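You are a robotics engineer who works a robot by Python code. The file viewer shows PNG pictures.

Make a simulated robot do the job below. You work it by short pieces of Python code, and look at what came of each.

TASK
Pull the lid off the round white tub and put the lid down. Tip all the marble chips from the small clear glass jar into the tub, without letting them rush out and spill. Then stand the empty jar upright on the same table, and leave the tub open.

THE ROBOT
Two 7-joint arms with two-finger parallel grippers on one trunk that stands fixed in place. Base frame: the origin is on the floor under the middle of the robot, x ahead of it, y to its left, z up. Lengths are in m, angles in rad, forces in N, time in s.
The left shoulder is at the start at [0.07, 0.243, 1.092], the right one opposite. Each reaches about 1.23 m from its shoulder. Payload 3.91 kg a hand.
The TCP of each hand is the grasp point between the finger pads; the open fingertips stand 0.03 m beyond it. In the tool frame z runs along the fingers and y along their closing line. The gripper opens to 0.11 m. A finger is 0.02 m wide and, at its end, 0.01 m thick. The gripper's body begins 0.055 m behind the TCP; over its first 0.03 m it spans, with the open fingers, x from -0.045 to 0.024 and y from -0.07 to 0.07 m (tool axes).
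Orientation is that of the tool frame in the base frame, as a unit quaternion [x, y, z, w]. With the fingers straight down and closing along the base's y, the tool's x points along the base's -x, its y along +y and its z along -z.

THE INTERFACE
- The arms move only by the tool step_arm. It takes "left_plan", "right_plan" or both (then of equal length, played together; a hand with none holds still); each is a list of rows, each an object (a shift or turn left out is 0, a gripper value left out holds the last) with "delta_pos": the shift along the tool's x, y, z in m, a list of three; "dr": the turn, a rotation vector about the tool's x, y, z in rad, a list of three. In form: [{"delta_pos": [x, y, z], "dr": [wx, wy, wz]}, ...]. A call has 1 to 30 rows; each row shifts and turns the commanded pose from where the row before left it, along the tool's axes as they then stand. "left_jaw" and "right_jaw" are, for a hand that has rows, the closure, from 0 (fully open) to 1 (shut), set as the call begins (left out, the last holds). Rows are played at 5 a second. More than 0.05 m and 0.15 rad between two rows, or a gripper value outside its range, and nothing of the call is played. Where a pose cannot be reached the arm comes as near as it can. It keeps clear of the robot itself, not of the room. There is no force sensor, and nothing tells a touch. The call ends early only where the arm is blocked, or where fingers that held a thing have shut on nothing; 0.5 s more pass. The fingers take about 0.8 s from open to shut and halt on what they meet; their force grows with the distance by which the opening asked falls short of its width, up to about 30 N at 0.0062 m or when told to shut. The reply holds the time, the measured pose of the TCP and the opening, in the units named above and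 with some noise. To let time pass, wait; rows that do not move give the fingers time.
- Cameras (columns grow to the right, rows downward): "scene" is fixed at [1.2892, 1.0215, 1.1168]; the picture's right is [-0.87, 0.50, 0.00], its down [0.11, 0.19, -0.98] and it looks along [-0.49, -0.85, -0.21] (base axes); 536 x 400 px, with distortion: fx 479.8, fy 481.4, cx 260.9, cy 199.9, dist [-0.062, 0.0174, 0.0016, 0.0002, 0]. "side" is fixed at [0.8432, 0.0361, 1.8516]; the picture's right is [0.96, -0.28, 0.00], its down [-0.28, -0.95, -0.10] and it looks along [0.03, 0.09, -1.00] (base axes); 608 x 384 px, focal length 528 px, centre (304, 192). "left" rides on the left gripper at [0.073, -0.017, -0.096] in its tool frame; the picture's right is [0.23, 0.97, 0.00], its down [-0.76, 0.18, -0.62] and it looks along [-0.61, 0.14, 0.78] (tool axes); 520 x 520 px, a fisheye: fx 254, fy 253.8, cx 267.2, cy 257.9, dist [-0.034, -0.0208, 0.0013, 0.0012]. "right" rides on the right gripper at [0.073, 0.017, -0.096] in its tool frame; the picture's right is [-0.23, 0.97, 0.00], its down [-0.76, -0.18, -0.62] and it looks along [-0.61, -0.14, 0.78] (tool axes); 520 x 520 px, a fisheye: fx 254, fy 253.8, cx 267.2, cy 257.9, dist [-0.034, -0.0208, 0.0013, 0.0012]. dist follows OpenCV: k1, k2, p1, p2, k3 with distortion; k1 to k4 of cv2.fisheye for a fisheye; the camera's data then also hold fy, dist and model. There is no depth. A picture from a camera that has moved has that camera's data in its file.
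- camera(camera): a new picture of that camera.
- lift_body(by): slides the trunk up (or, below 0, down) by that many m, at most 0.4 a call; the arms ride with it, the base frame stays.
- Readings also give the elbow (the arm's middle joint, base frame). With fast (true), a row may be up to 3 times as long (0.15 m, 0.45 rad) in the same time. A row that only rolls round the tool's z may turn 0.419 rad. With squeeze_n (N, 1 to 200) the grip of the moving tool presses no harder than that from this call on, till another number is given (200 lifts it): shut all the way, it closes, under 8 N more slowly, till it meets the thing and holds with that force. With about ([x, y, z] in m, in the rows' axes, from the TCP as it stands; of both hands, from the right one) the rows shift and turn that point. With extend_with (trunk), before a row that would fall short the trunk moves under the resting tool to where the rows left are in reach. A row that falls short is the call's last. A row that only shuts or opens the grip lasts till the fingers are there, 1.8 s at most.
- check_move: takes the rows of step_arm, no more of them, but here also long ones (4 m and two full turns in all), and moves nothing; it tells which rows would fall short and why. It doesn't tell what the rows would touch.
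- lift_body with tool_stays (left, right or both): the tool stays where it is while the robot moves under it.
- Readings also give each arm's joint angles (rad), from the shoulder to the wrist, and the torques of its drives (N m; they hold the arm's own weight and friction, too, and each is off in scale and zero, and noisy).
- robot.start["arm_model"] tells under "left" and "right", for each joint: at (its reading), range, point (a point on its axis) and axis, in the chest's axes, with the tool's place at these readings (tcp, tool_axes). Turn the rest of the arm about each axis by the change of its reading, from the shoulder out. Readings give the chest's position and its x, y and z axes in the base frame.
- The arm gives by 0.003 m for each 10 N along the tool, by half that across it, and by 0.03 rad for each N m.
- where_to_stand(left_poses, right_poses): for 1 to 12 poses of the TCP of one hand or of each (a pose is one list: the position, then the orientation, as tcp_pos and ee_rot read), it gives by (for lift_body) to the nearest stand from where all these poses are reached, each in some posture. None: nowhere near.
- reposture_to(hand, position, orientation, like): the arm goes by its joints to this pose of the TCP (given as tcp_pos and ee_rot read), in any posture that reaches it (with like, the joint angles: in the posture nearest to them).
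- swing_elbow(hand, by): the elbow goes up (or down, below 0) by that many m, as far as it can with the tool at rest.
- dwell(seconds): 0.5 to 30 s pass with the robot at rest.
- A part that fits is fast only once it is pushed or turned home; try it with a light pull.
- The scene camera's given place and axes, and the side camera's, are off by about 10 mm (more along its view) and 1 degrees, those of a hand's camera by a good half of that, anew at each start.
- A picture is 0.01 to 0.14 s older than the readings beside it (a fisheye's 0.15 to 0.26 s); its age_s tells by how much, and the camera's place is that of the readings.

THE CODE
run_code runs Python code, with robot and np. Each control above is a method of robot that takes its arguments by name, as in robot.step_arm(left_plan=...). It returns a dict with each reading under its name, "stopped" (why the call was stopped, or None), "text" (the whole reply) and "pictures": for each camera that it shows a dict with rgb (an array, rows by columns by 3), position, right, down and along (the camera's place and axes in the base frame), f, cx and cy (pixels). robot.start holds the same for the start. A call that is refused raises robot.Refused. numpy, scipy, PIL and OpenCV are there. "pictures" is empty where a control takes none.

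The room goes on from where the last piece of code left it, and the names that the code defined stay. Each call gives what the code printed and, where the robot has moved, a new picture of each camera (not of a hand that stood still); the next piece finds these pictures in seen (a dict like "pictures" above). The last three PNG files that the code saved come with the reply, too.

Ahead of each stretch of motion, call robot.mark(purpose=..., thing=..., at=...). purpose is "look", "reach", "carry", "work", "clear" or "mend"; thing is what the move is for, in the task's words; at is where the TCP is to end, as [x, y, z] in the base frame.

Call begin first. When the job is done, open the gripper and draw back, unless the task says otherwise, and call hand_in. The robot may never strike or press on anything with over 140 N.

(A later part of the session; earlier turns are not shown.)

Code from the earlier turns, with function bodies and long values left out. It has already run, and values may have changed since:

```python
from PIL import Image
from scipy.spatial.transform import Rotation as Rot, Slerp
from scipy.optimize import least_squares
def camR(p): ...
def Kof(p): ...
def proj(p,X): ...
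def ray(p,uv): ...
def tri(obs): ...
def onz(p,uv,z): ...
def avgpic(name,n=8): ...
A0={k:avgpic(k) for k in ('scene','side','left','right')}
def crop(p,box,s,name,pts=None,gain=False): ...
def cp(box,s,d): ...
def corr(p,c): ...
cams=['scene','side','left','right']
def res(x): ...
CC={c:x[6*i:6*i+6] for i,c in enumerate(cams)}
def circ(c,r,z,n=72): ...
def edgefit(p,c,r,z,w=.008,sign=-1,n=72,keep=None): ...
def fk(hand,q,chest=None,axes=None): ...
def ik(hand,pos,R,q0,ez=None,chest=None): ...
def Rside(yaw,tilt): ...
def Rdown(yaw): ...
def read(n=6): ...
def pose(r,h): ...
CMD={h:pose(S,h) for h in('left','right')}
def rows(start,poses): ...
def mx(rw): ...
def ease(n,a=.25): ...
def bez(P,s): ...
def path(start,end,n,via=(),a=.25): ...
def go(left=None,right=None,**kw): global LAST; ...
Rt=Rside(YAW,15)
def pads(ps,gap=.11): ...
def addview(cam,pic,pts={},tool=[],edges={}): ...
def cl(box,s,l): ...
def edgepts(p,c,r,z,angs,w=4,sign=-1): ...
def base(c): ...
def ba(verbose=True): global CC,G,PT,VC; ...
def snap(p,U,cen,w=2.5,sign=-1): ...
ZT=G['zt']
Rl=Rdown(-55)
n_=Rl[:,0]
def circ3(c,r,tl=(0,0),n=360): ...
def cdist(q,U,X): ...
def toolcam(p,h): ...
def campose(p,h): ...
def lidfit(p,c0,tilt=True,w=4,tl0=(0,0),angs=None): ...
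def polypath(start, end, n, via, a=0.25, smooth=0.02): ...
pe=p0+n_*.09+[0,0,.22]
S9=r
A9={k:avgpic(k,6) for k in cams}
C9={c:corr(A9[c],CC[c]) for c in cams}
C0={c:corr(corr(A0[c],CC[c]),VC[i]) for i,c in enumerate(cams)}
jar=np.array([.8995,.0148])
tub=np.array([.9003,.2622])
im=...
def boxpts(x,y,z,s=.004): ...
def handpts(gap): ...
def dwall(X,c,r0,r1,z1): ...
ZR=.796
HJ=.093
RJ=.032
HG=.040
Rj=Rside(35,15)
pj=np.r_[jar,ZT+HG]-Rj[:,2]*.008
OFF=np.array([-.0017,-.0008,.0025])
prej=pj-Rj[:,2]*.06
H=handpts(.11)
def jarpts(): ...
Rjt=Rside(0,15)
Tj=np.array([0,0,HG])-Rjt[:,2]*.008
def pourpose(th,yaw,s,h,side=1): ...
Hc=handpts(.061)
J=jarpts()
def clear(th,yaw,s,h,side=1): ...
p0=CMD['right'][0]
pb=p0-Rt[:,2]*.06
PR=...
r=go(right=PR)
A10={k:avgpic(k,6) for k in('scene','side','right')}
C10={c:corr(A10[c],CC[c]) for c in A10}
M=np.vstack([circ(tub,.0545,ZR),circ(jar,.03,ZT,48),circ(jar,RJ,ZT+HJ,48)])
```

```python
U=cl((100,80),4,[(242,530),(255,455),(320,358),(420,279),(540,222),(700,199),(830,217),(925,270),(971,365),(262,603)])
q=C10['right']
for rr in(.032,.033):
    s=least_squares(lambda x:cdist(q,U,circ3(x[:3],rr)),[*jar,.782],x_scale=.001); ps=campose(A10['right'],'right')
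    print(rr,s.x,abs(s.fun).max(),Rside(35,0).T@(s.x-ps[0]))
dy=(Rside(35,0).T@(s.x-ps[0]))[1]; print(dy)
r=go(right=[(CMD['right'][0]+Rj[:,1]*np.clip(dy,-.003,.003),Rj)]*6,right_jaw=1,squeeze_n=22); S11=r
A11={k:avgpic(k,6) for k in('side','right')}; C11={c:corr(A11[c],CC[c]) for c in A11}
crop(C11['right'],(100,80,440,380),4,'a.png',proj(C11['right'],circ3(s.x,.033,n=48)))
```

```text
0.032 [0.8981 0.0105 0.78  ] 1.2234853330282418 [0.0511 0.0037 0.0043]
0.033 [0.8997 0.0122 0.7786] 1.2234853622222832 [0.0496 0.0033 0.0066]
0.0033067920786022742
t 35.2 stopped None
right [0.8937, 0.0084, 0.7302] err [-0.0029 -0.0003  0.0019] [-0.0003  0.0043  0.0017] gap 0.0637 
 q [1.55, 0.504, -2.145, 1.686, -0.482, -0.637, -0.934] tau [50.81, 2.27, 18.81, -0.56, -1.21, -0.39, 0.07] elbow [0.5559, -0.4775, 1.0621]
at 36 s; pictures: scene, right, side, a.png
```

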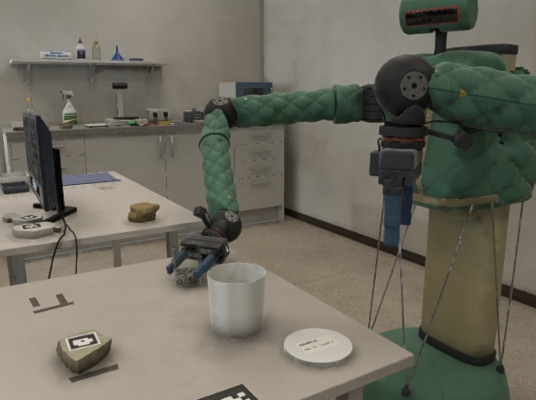

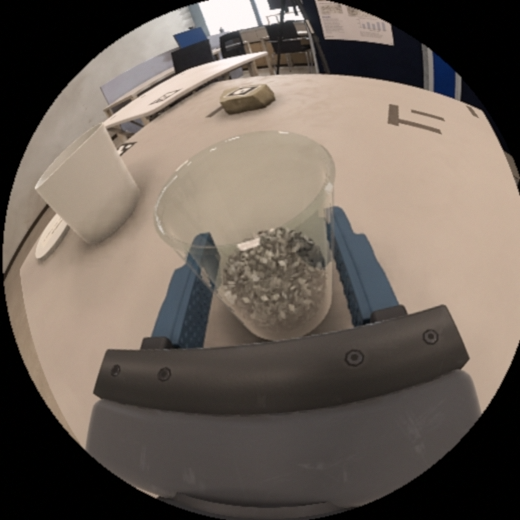

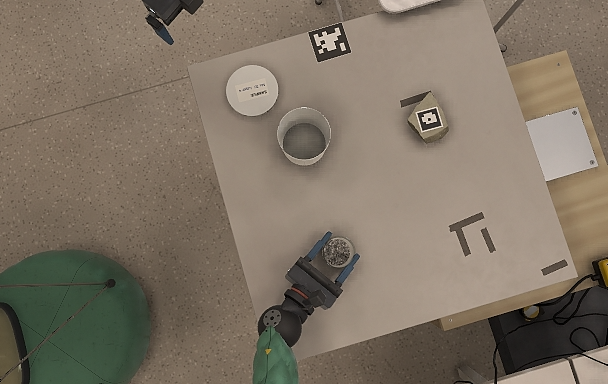

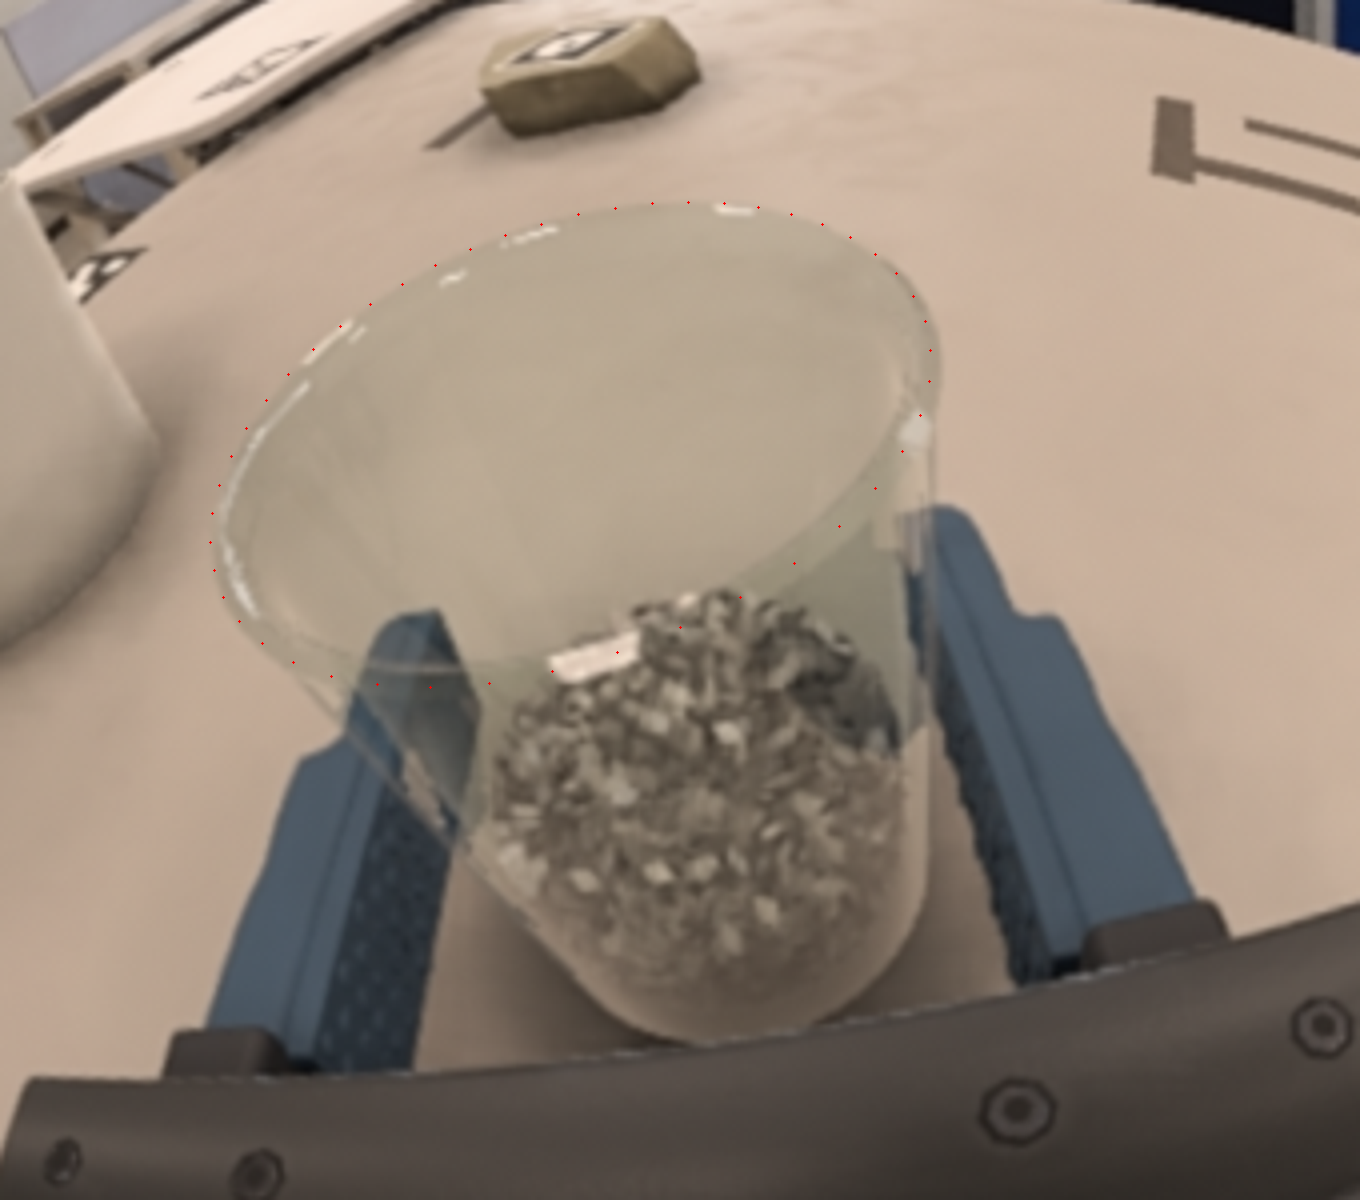

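```python
from scipy.interpolate import PchipInterpolator as Pch
GRASP=CMD['right']; GRASPM=campose(A11['right'],'right')
RJ=.033; HJ=.091; Tj=np.array([-.006,0,.0412]); tub=np.array([.900,.263]); OFF=np.array([-.0025,-.0007,.0022]); PY=55
J=np.vstack([circ((0,0),.0315+.0015*z/HJ,z,48) for z in np.linspace(0,HJ,32)]); Hc=handpts(.064)
TH=[55,70,80,90,100,110,120,135,150]
fs=Pch(TH,[-.036,-.033,-.031,-.028,-.025,-.022,-.021,-.021,-.021]); fh=Pch(TH,[.046,.030,.020,.013,.009,.005,.003,.001,.001])
def PP(th):
    p,R=pourpose(th,PY,float(fs(th)),float(fh(th)))[0]; return p-OFF,R
print([(t,round(clear(t,PY,float(fs(t)),float(fh(t))),4)) for t in range(55,151,5)])
end=PP(55); p0=GRASP[0]; PR=[]
for s in ease(20,.3):
    u=np.clip((s-.25)/.75,0,1); th=55*u**1.6; yaw=35+(PY-35)*s
    PR.append((bez([p0,p0+[0,0,.11],end[0]+[0,-.08,.01],end[0]],s),pourpose(th,yaw,0,0)[0][1]))
Jt=(J-Tj)@Rjt
print(end[0],mx(rows(CMD['right'],PR)),[round(dwall(p+OFF+np.vstack([Hc,Jt])@R.T,tub,.0478,.0545,ZR),3) for p,R in PR])
t=robot.check_move(right_plan=rows(CMD['right'],PR+[PP(a) for a in range(65,146,10)]))['text']; print(t)
if t.startswith('every'):
    robot.mark(purpose='carry',thing='small clear glass jar',at=(end[0]+OFF).tolist())
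    r=go(right=PR); S12=r; CARRY=PR
def look(n=3):
    A={k:avgpic(k,n) for k in('scene','side','right')}; C={c:corr(A[c],CC[c]) for c in A}
    p,R=campose(A['right'],'right'); M=np.vstack([circ(tub,.0545,ZR,36),p+((circ((0,0),RJ,HJ,24)-Tj)@Rjt)@R.T])
    crop(C['right'],(20,20,460,400),3,'a.png',proj(C['right'],M))
    Image.fromarray(np.hstack([crop(C['scene'],(150,190,310,350),5,None,proj(C['scene'],M)),crop(C['side'],(240,80,400,240),5,None,proj(C['side'],M))])).save('b.png')
    return A
A12=look()
```

```text
[(55, np.float64(0.013)), (60, np.float64(0.0091)), (65, np.float64(0.0072)), (70, np.float64(0.0085)), (75, np.float64(0.0099)), (80, np.float64(0.0112)), (85, np.float64(0.0115)), (90, np.float64(0.0113)), (95, np.float64(0.0108)), (100, np.float64(0.0102)), (105, np.float64(0.0094)), (110, np.float64(0.0089)), (115, np.float64(0.0095)), (120, np.float64(0.0096)), (125, np.float64(0.0097)), (130, np.float64(0.0098)), (135, np.float64(0.01)), (140, np.float64(0.0104)), (145, np.float64(0.0109)), (150, np.float64(0.0115))]
[0.9775 0.2039 0.8383] (20, np.float64(0.0203), np.float64(0.1173)) [np.float64(0.151), np.float64(0.15), np.float64(0.149), np.float64(0.146), np.float64(0.141), np.float64(0.133), np.float64(0.123), np.float64(0.112), np.float64(0.101), np.float64(0.088), np.float64(0.076), np.float64(0.063), np.float64(0.052), np.float64(0.043), np.float64(0.034), np.float64(0.026), np.float64(0.02), np.float64(0.016), np.float64(0.014), np.float64(0.013)]
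every row is in reach
t 39.9 stopped None
right [0.9757, 0.2024, 0.8395] err [-0.0018 -0.0015  0.0012] [0.0017 0.0014 0.0023] gap 0.0637 
 q [1.71, 0.143, -2.225, 1.386, -0.553, -0.557, -1.569] tau [57.82, 2.31, 17.91, -6.73, -1.0, -1.29, 0.22] elbow [0.607, -0.2877, 1.1476]
at 40 s; pictures: scene, right, side, a.png, b.png
```

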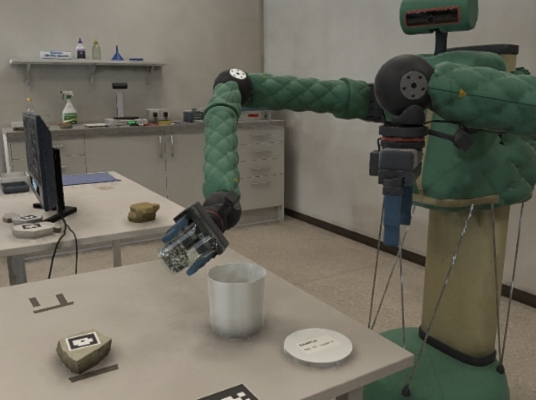

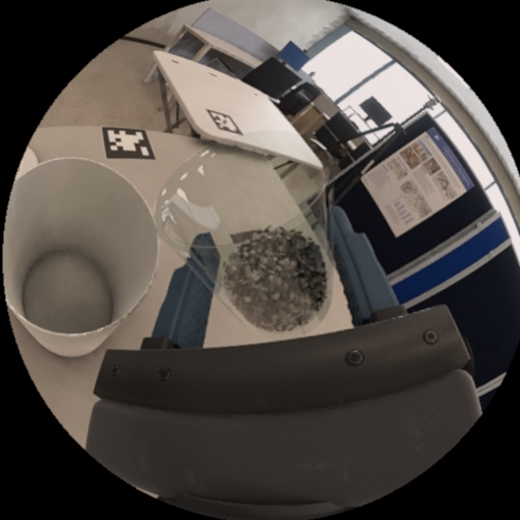

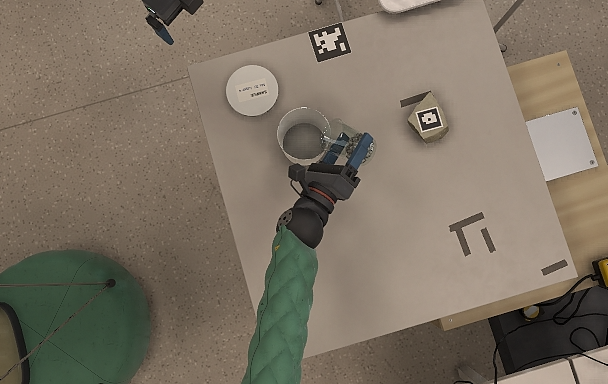

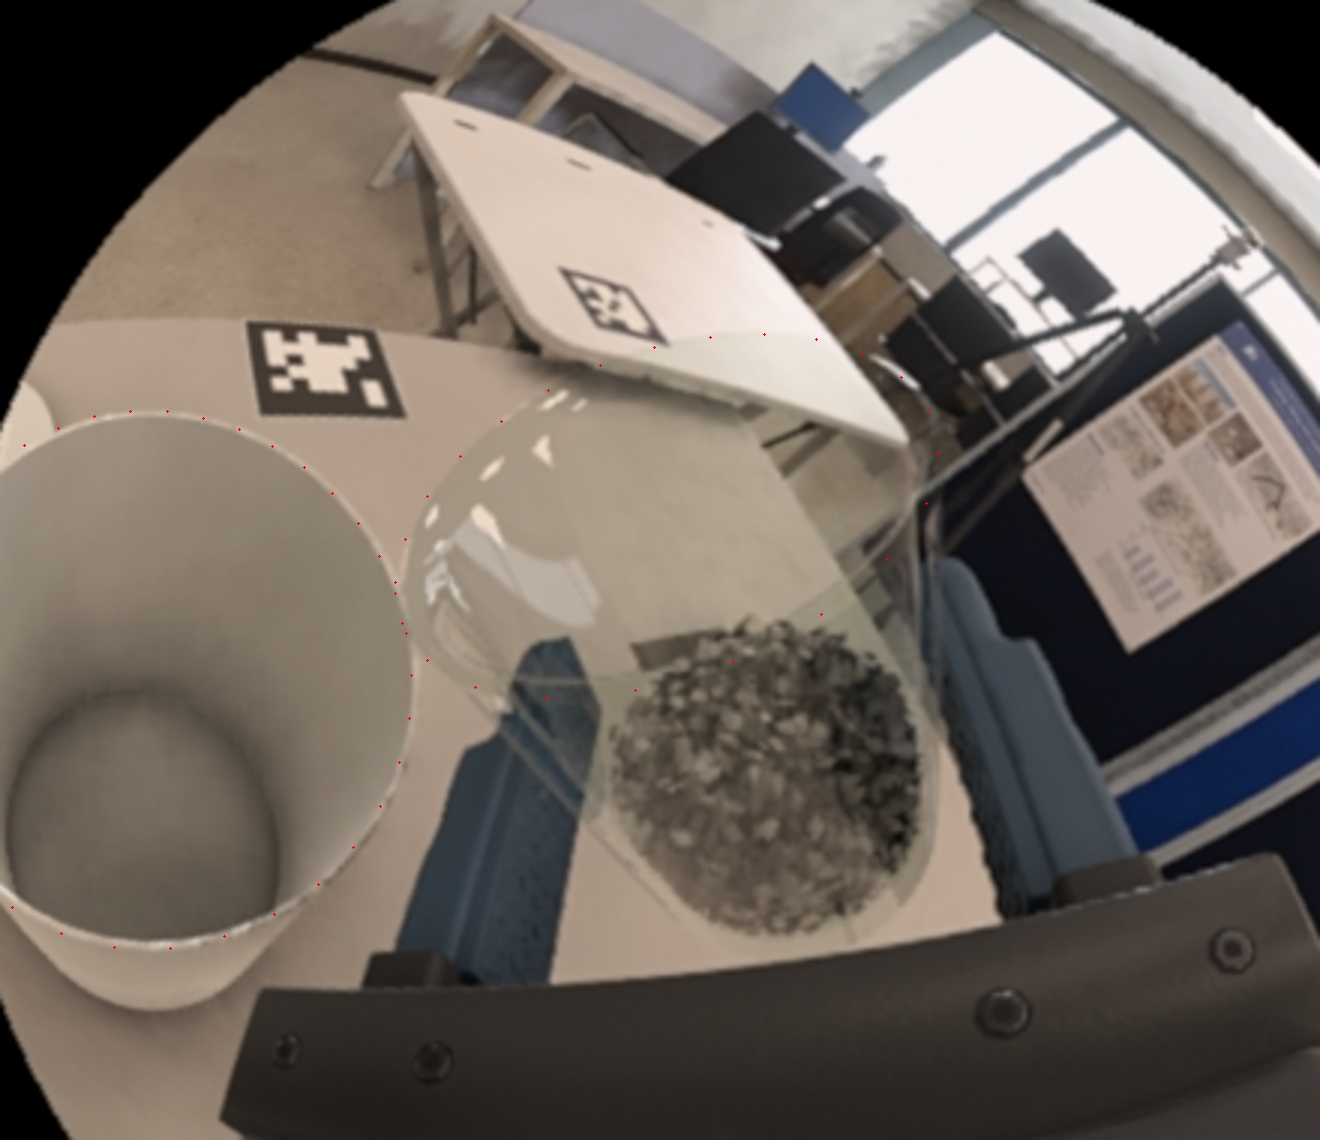

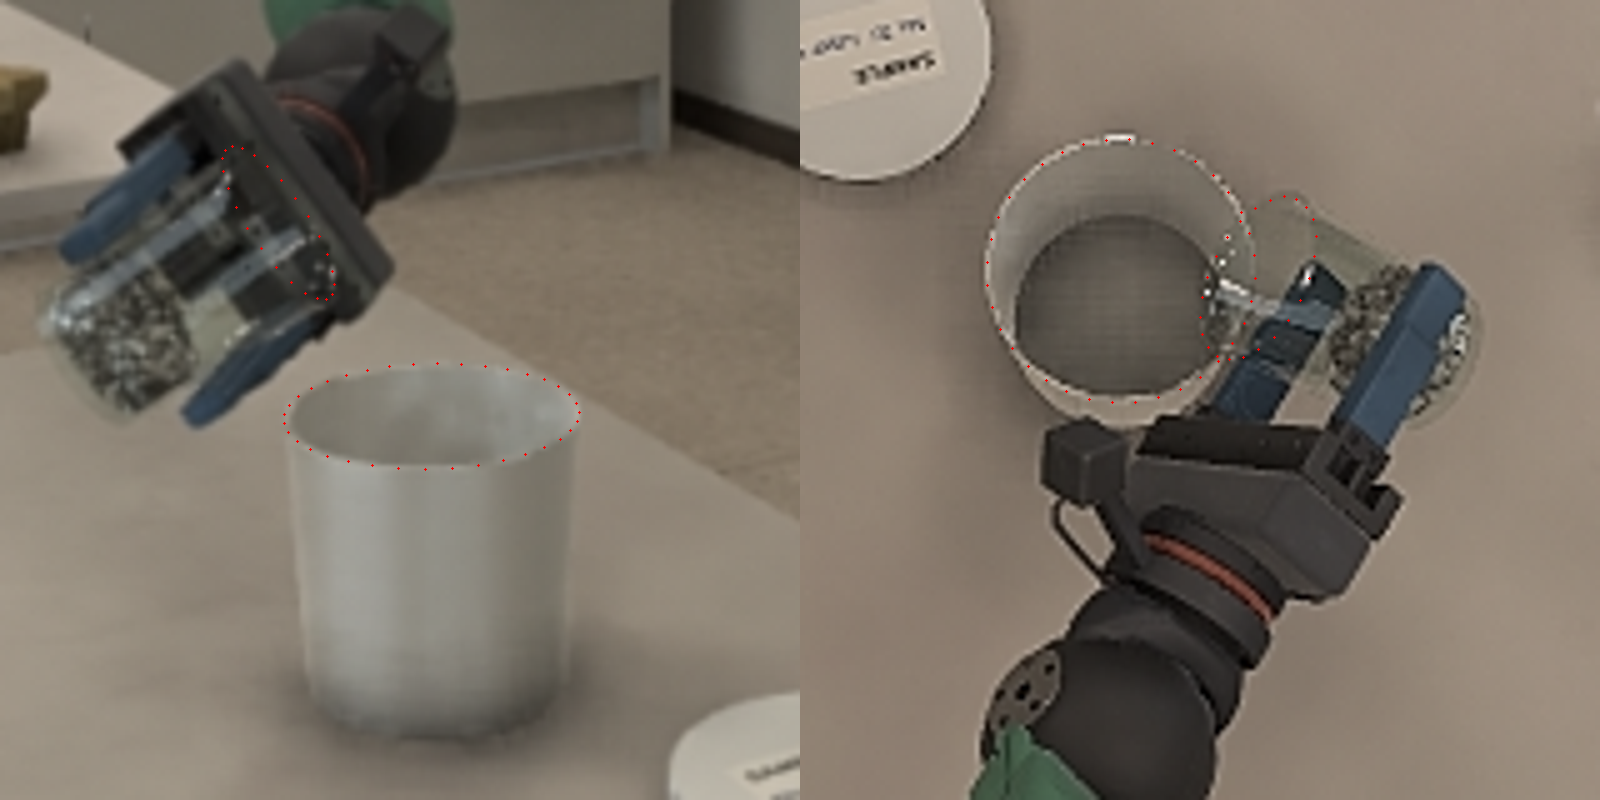

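```python
robot.mark(purpose='work',thing='marble chips into the round white tub',at=(PP(130)[0]+OFF).tolist())
def tip(a,b,n,e=.15): return go(right=[PP(a+(b-a)*s) for s in ease(n,e)])
r=tip(55,85,20); A13=look()
```

```text
t 44.5 stopped None
right [0.9633, 0.2121, 0.8396] err [-0.003   0.0004  0.0012] [0.0037 0.0002 0.0016] gap 0.0637 
 q [1.642, 0.157, -2.155, 1.403, -0.6, -0.698, -2.131] tau [56.43, 2.6, 17.22, -4.61, -1.29, -1.24, 0.23] elbow [0.6075, -0.2981, 1.1078]
at 46 s; pictures: scene, right, side, a.png, b.png
```

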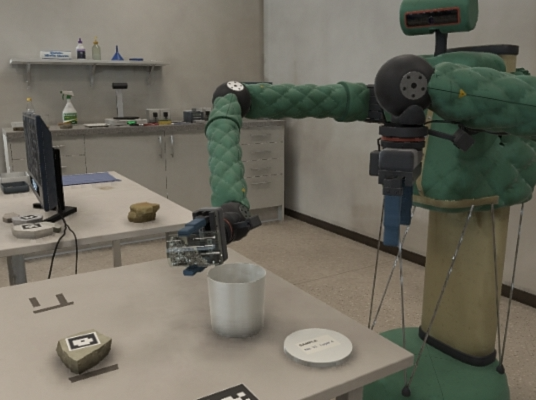

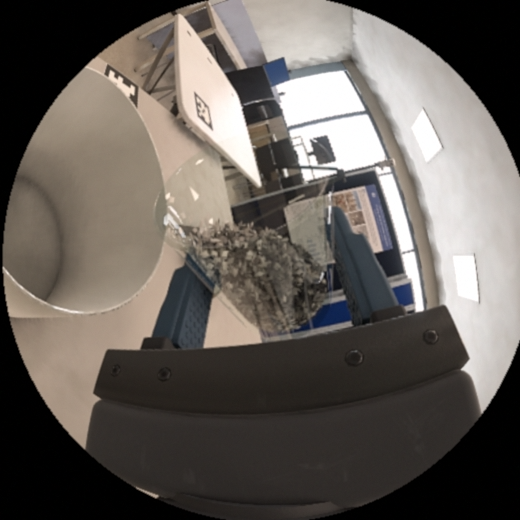

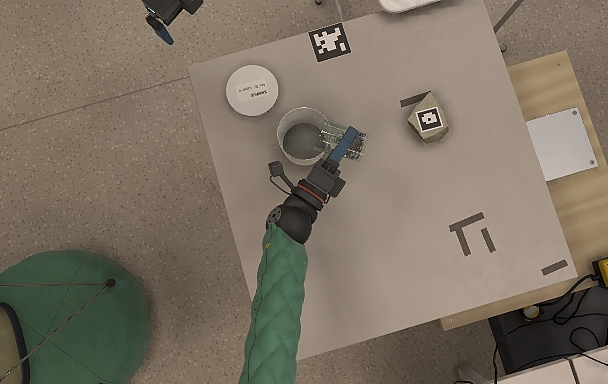

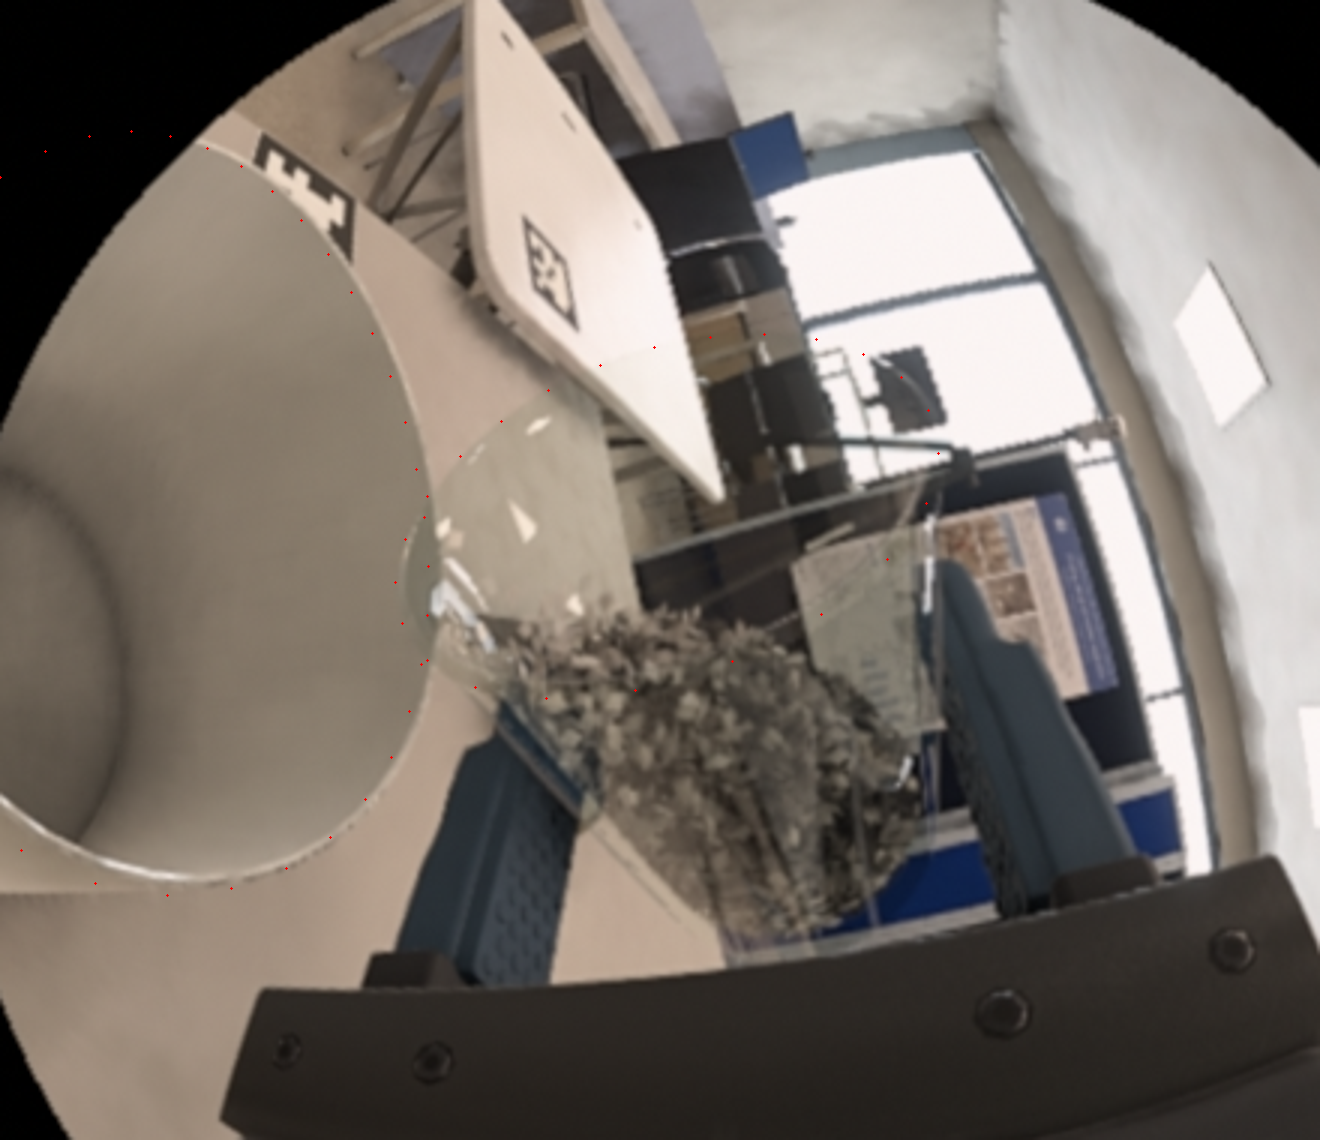

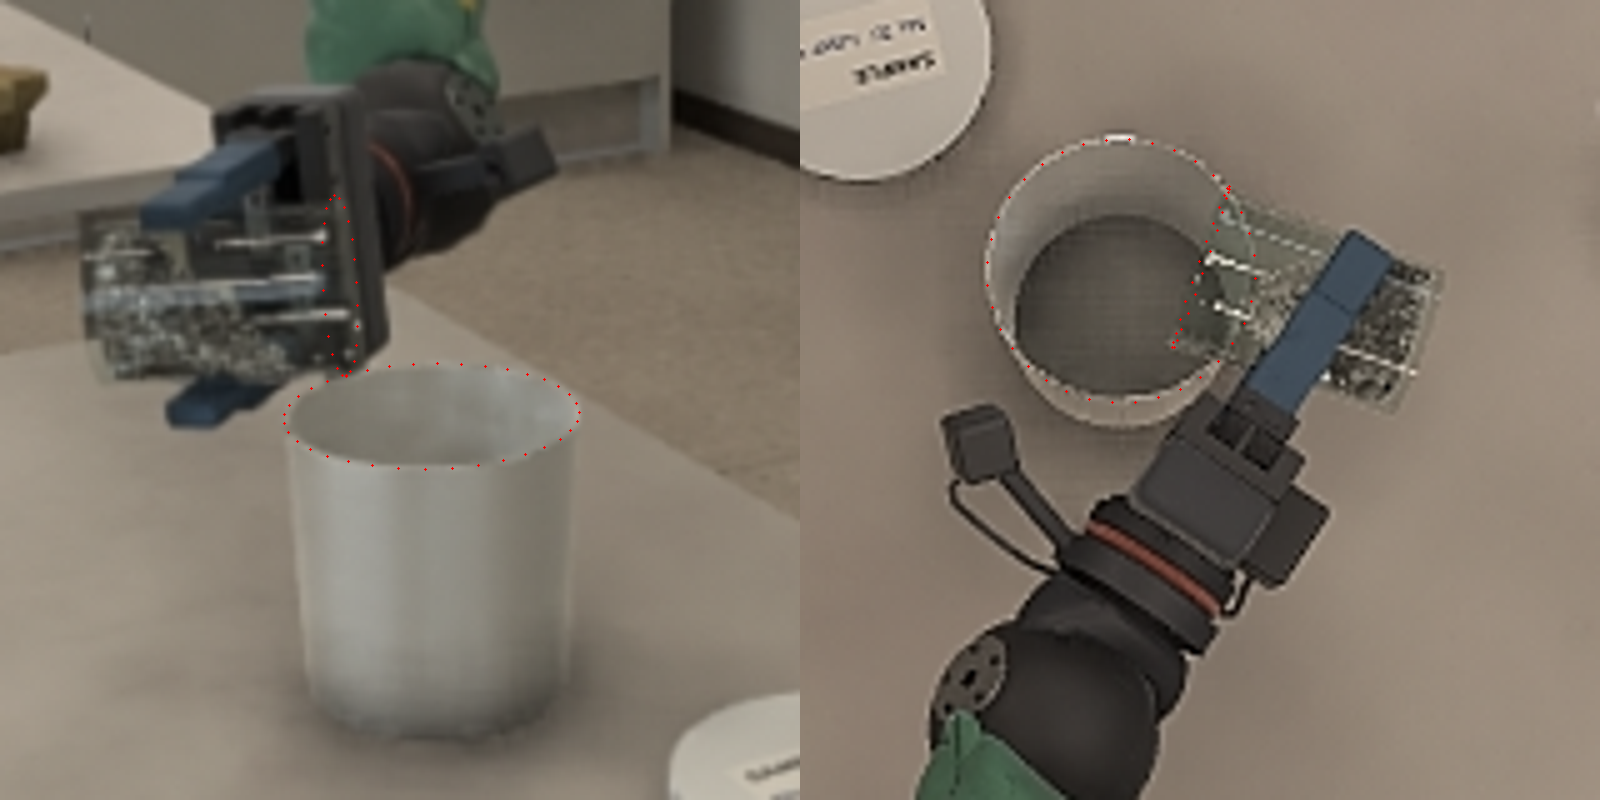

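```python
r=tip(85,100,30,.05); A14=look(1)
```

```text
t 52.1 stopped None
right [0.9535, 0.2191, 0.8459] err [-0.0015 -0.0005  0.002 ] [0.0018 0.0061 0.001 ] gap 0.0637 
 q [1.637, 0.143, -2.164, 1.412, -0.649, -0.773, -2.347] tau [58.14, 1.36, 17.08, -4.22, -1.19, -0.95, 0.0] elbow [0.6126, -0.2918, 1.1067]
at 52 s; pictures: scene, right, side, a.png, b.png
```

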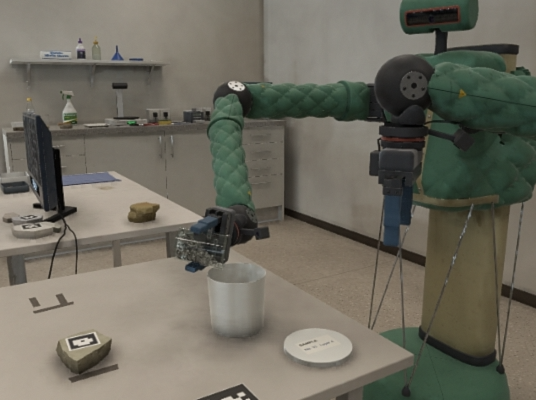

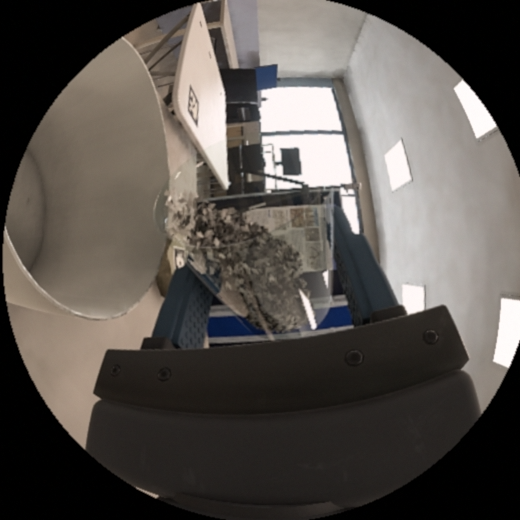

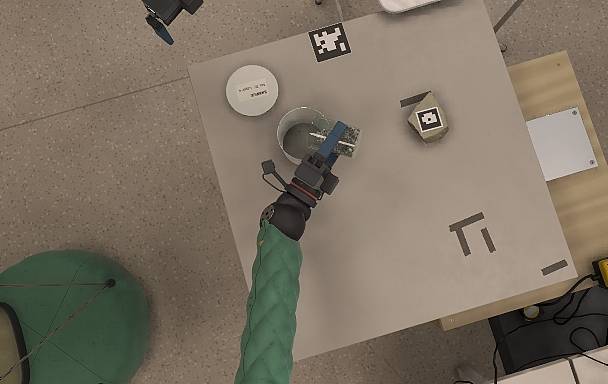

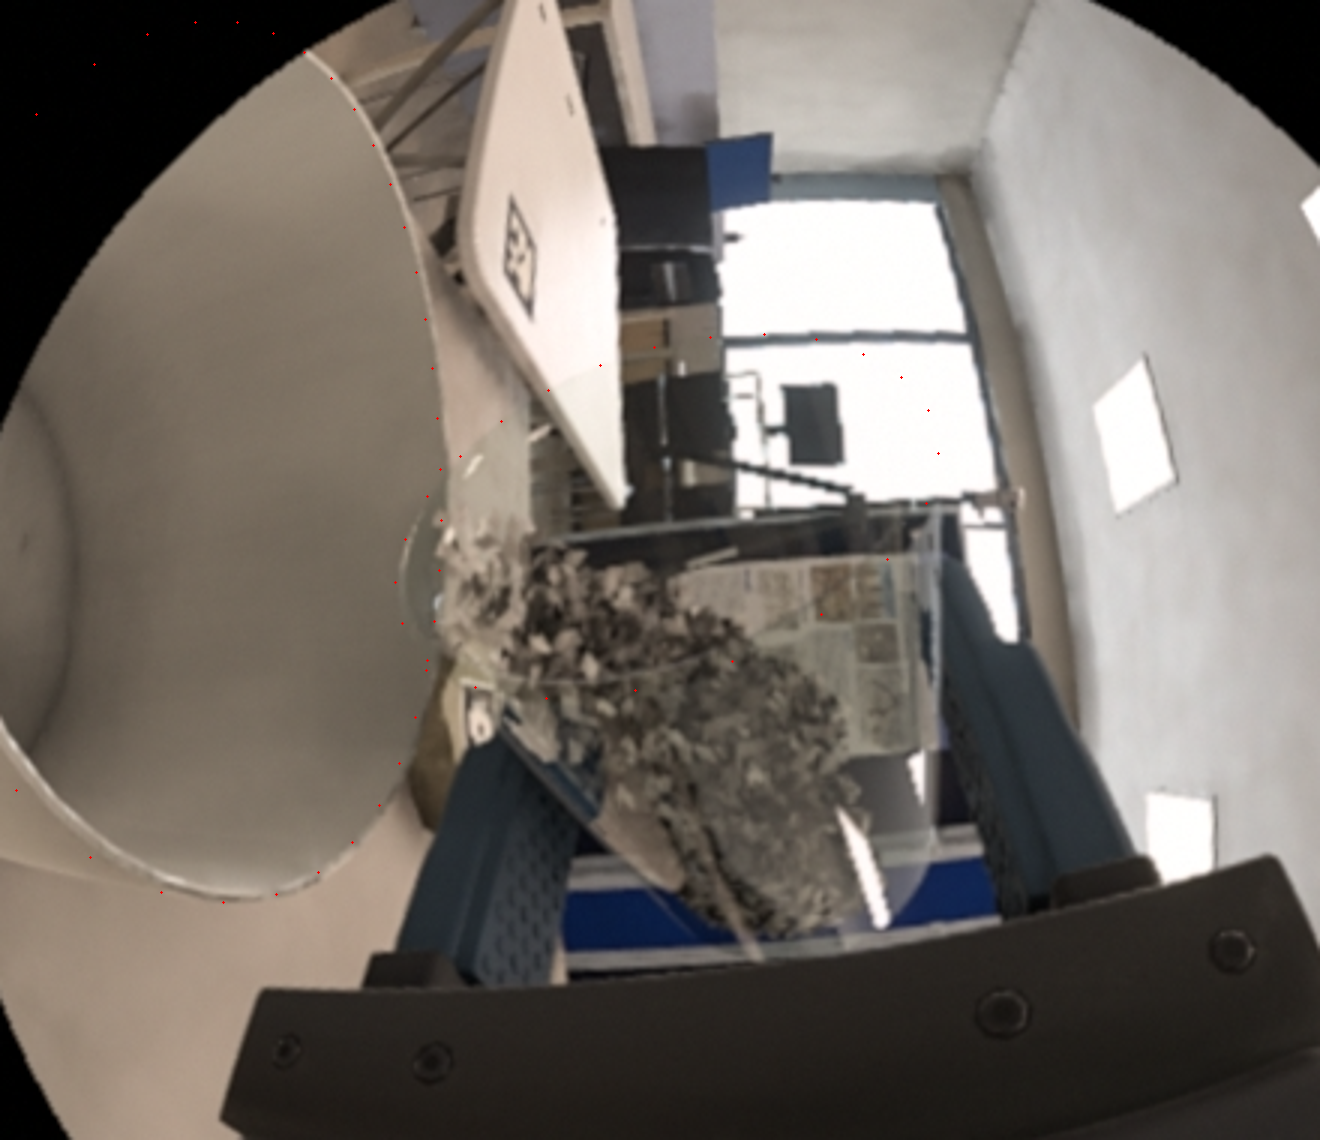

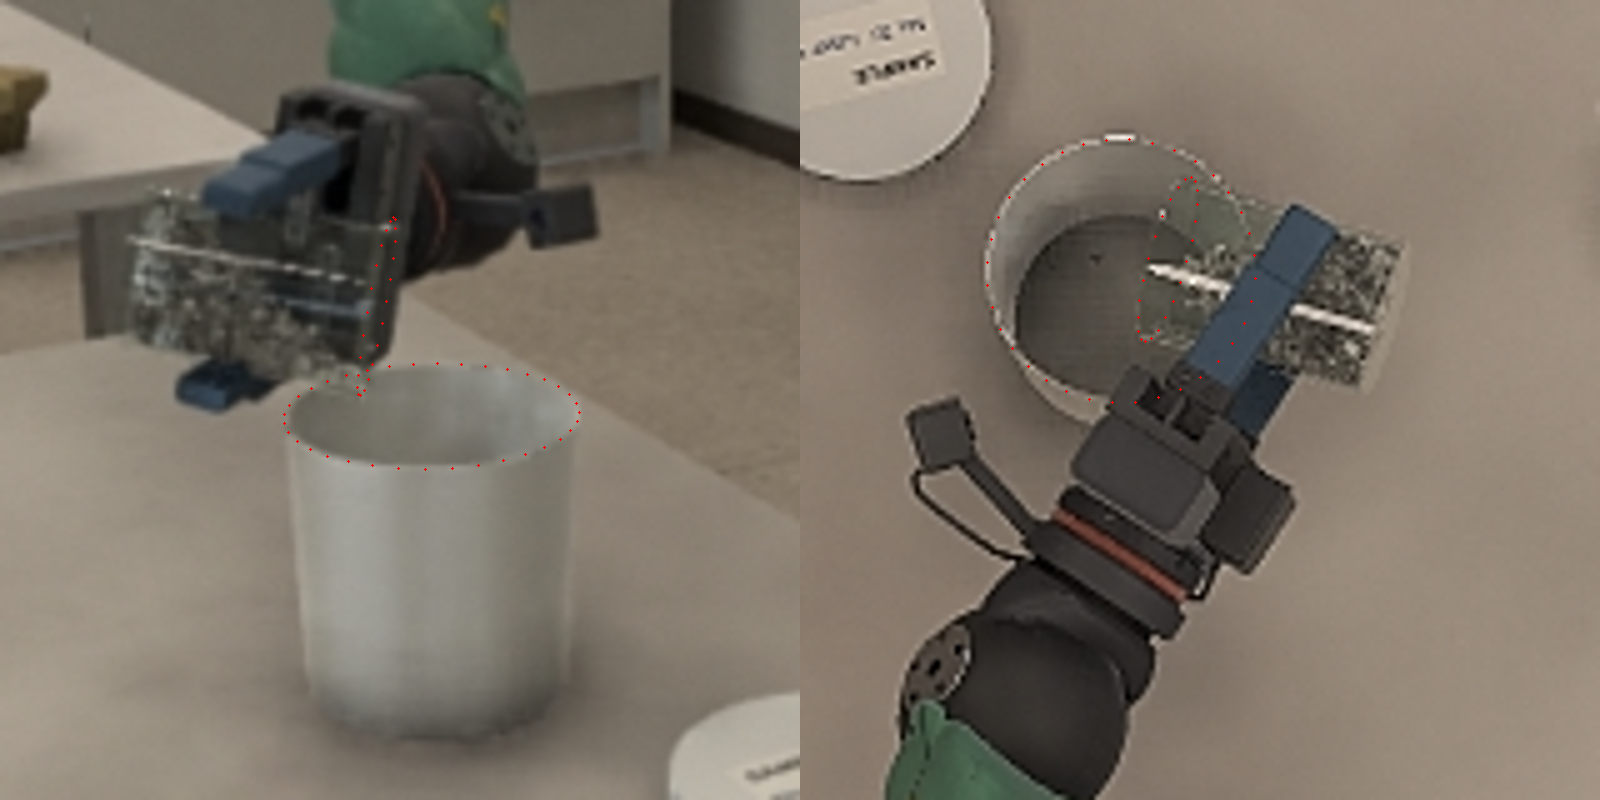

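```python
r=tip(100,112,30,.05); A15=look(1)
```

```text
t 58.9 stopped None
right [0.9422, 0.2274, 0.8483] err [-0.0023  0.0005  0.0007] [ 0.0021 -0.0045  0.0016] gap 0.064 
 q [1.656, 0.117, -2.213, 1.419, -0.689, -0.853, -2.487] tau [56.28, 2.4, 16.57, -4.56, -1.57, -1.41, 0.26] elbow [0.6087, -0.2752, 1.1138]
at 59 s; pictures: scene, right, side, a.png, b.png
```

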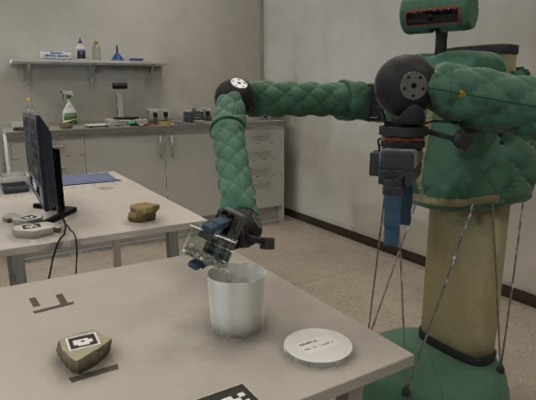

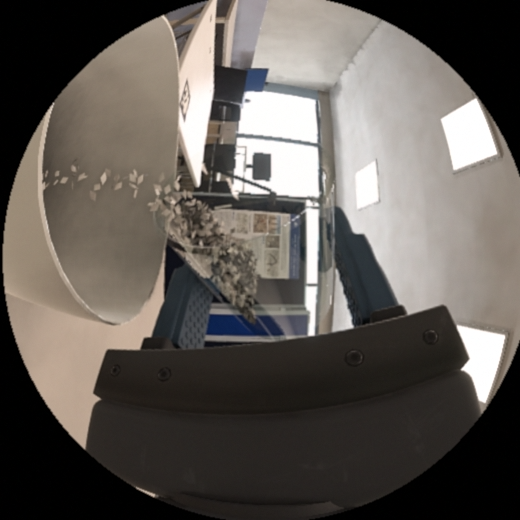

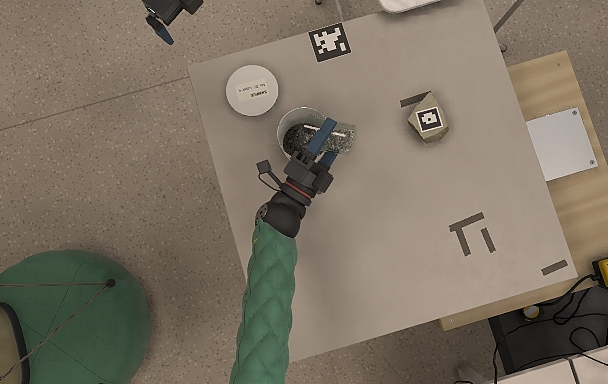

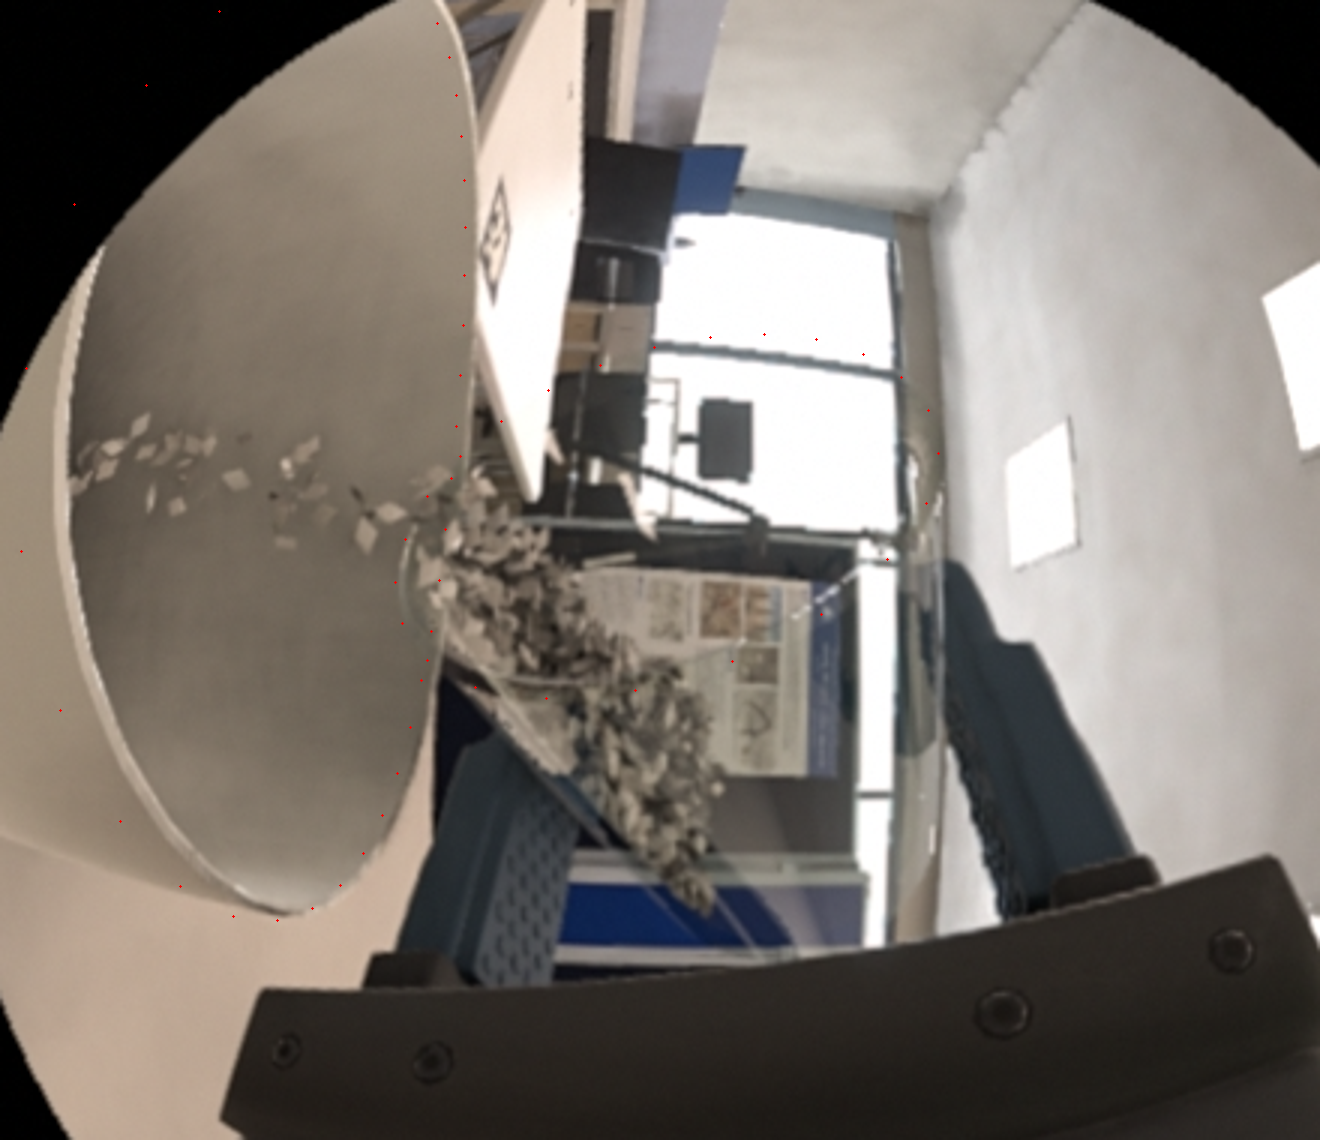

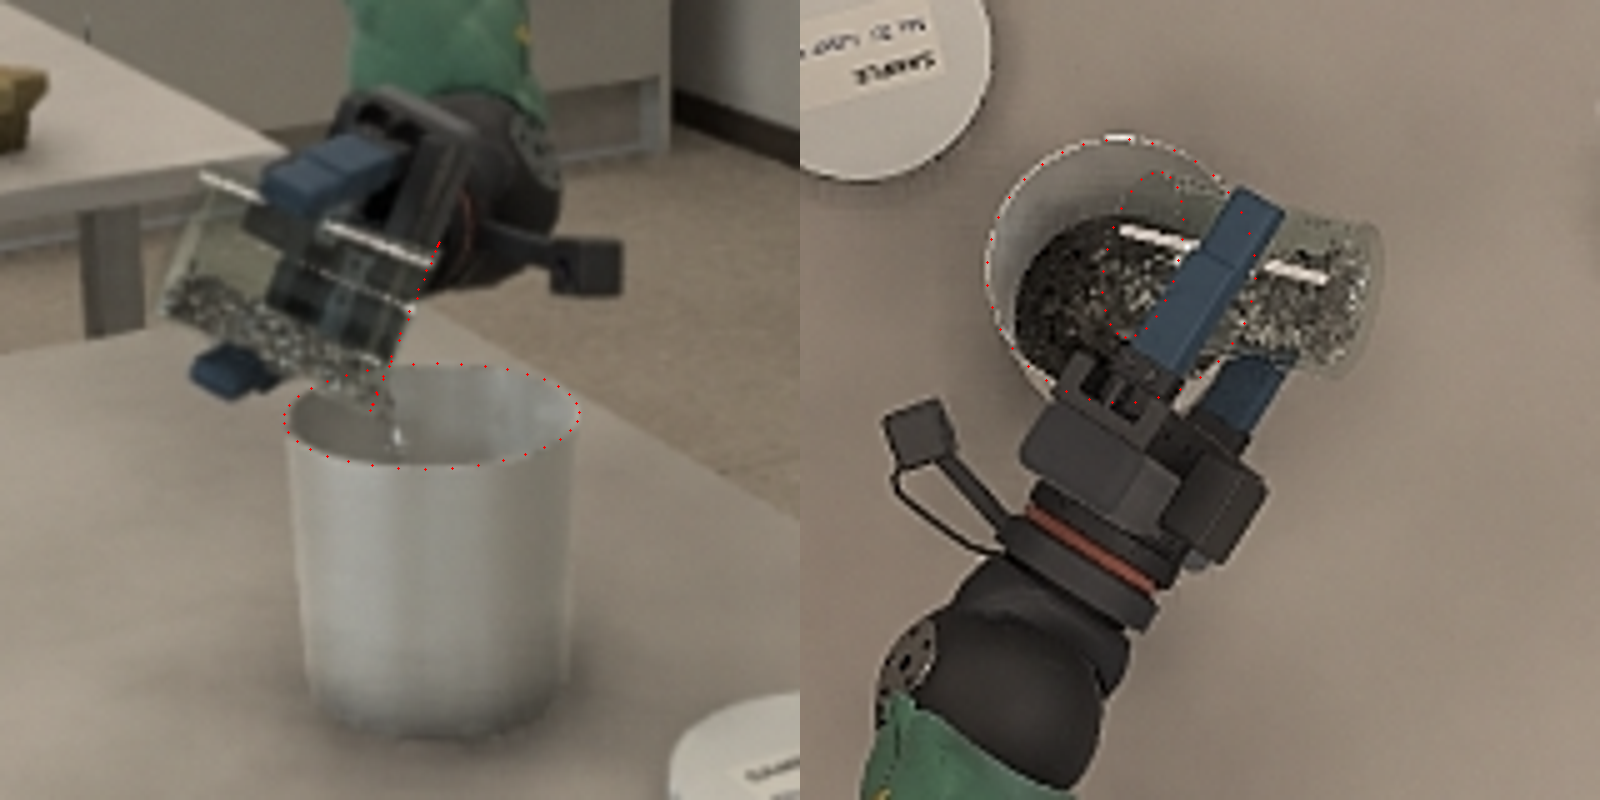

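```python
r=tip(112,125,30,.05); A16=look(1)
```

```text
t 69.6 stopped None
right [0.934, 0.2341, 0.8518] err [-0.0002 -0.0001  0.0003] [ 0.0053 -0.0074  0.0025] gap 0.0638 
 q [1.684, 0.084, -2.274, 1.422, -0.731, -0.932, -2.621] tau [55.74, 4.24, 15.94, -4.37, -1.22, -1.15, 0.0] elbow [0.6108, -0.2572, 1.1279]
at 70 s; pictures: scene, right, side, a.png, b.png
```

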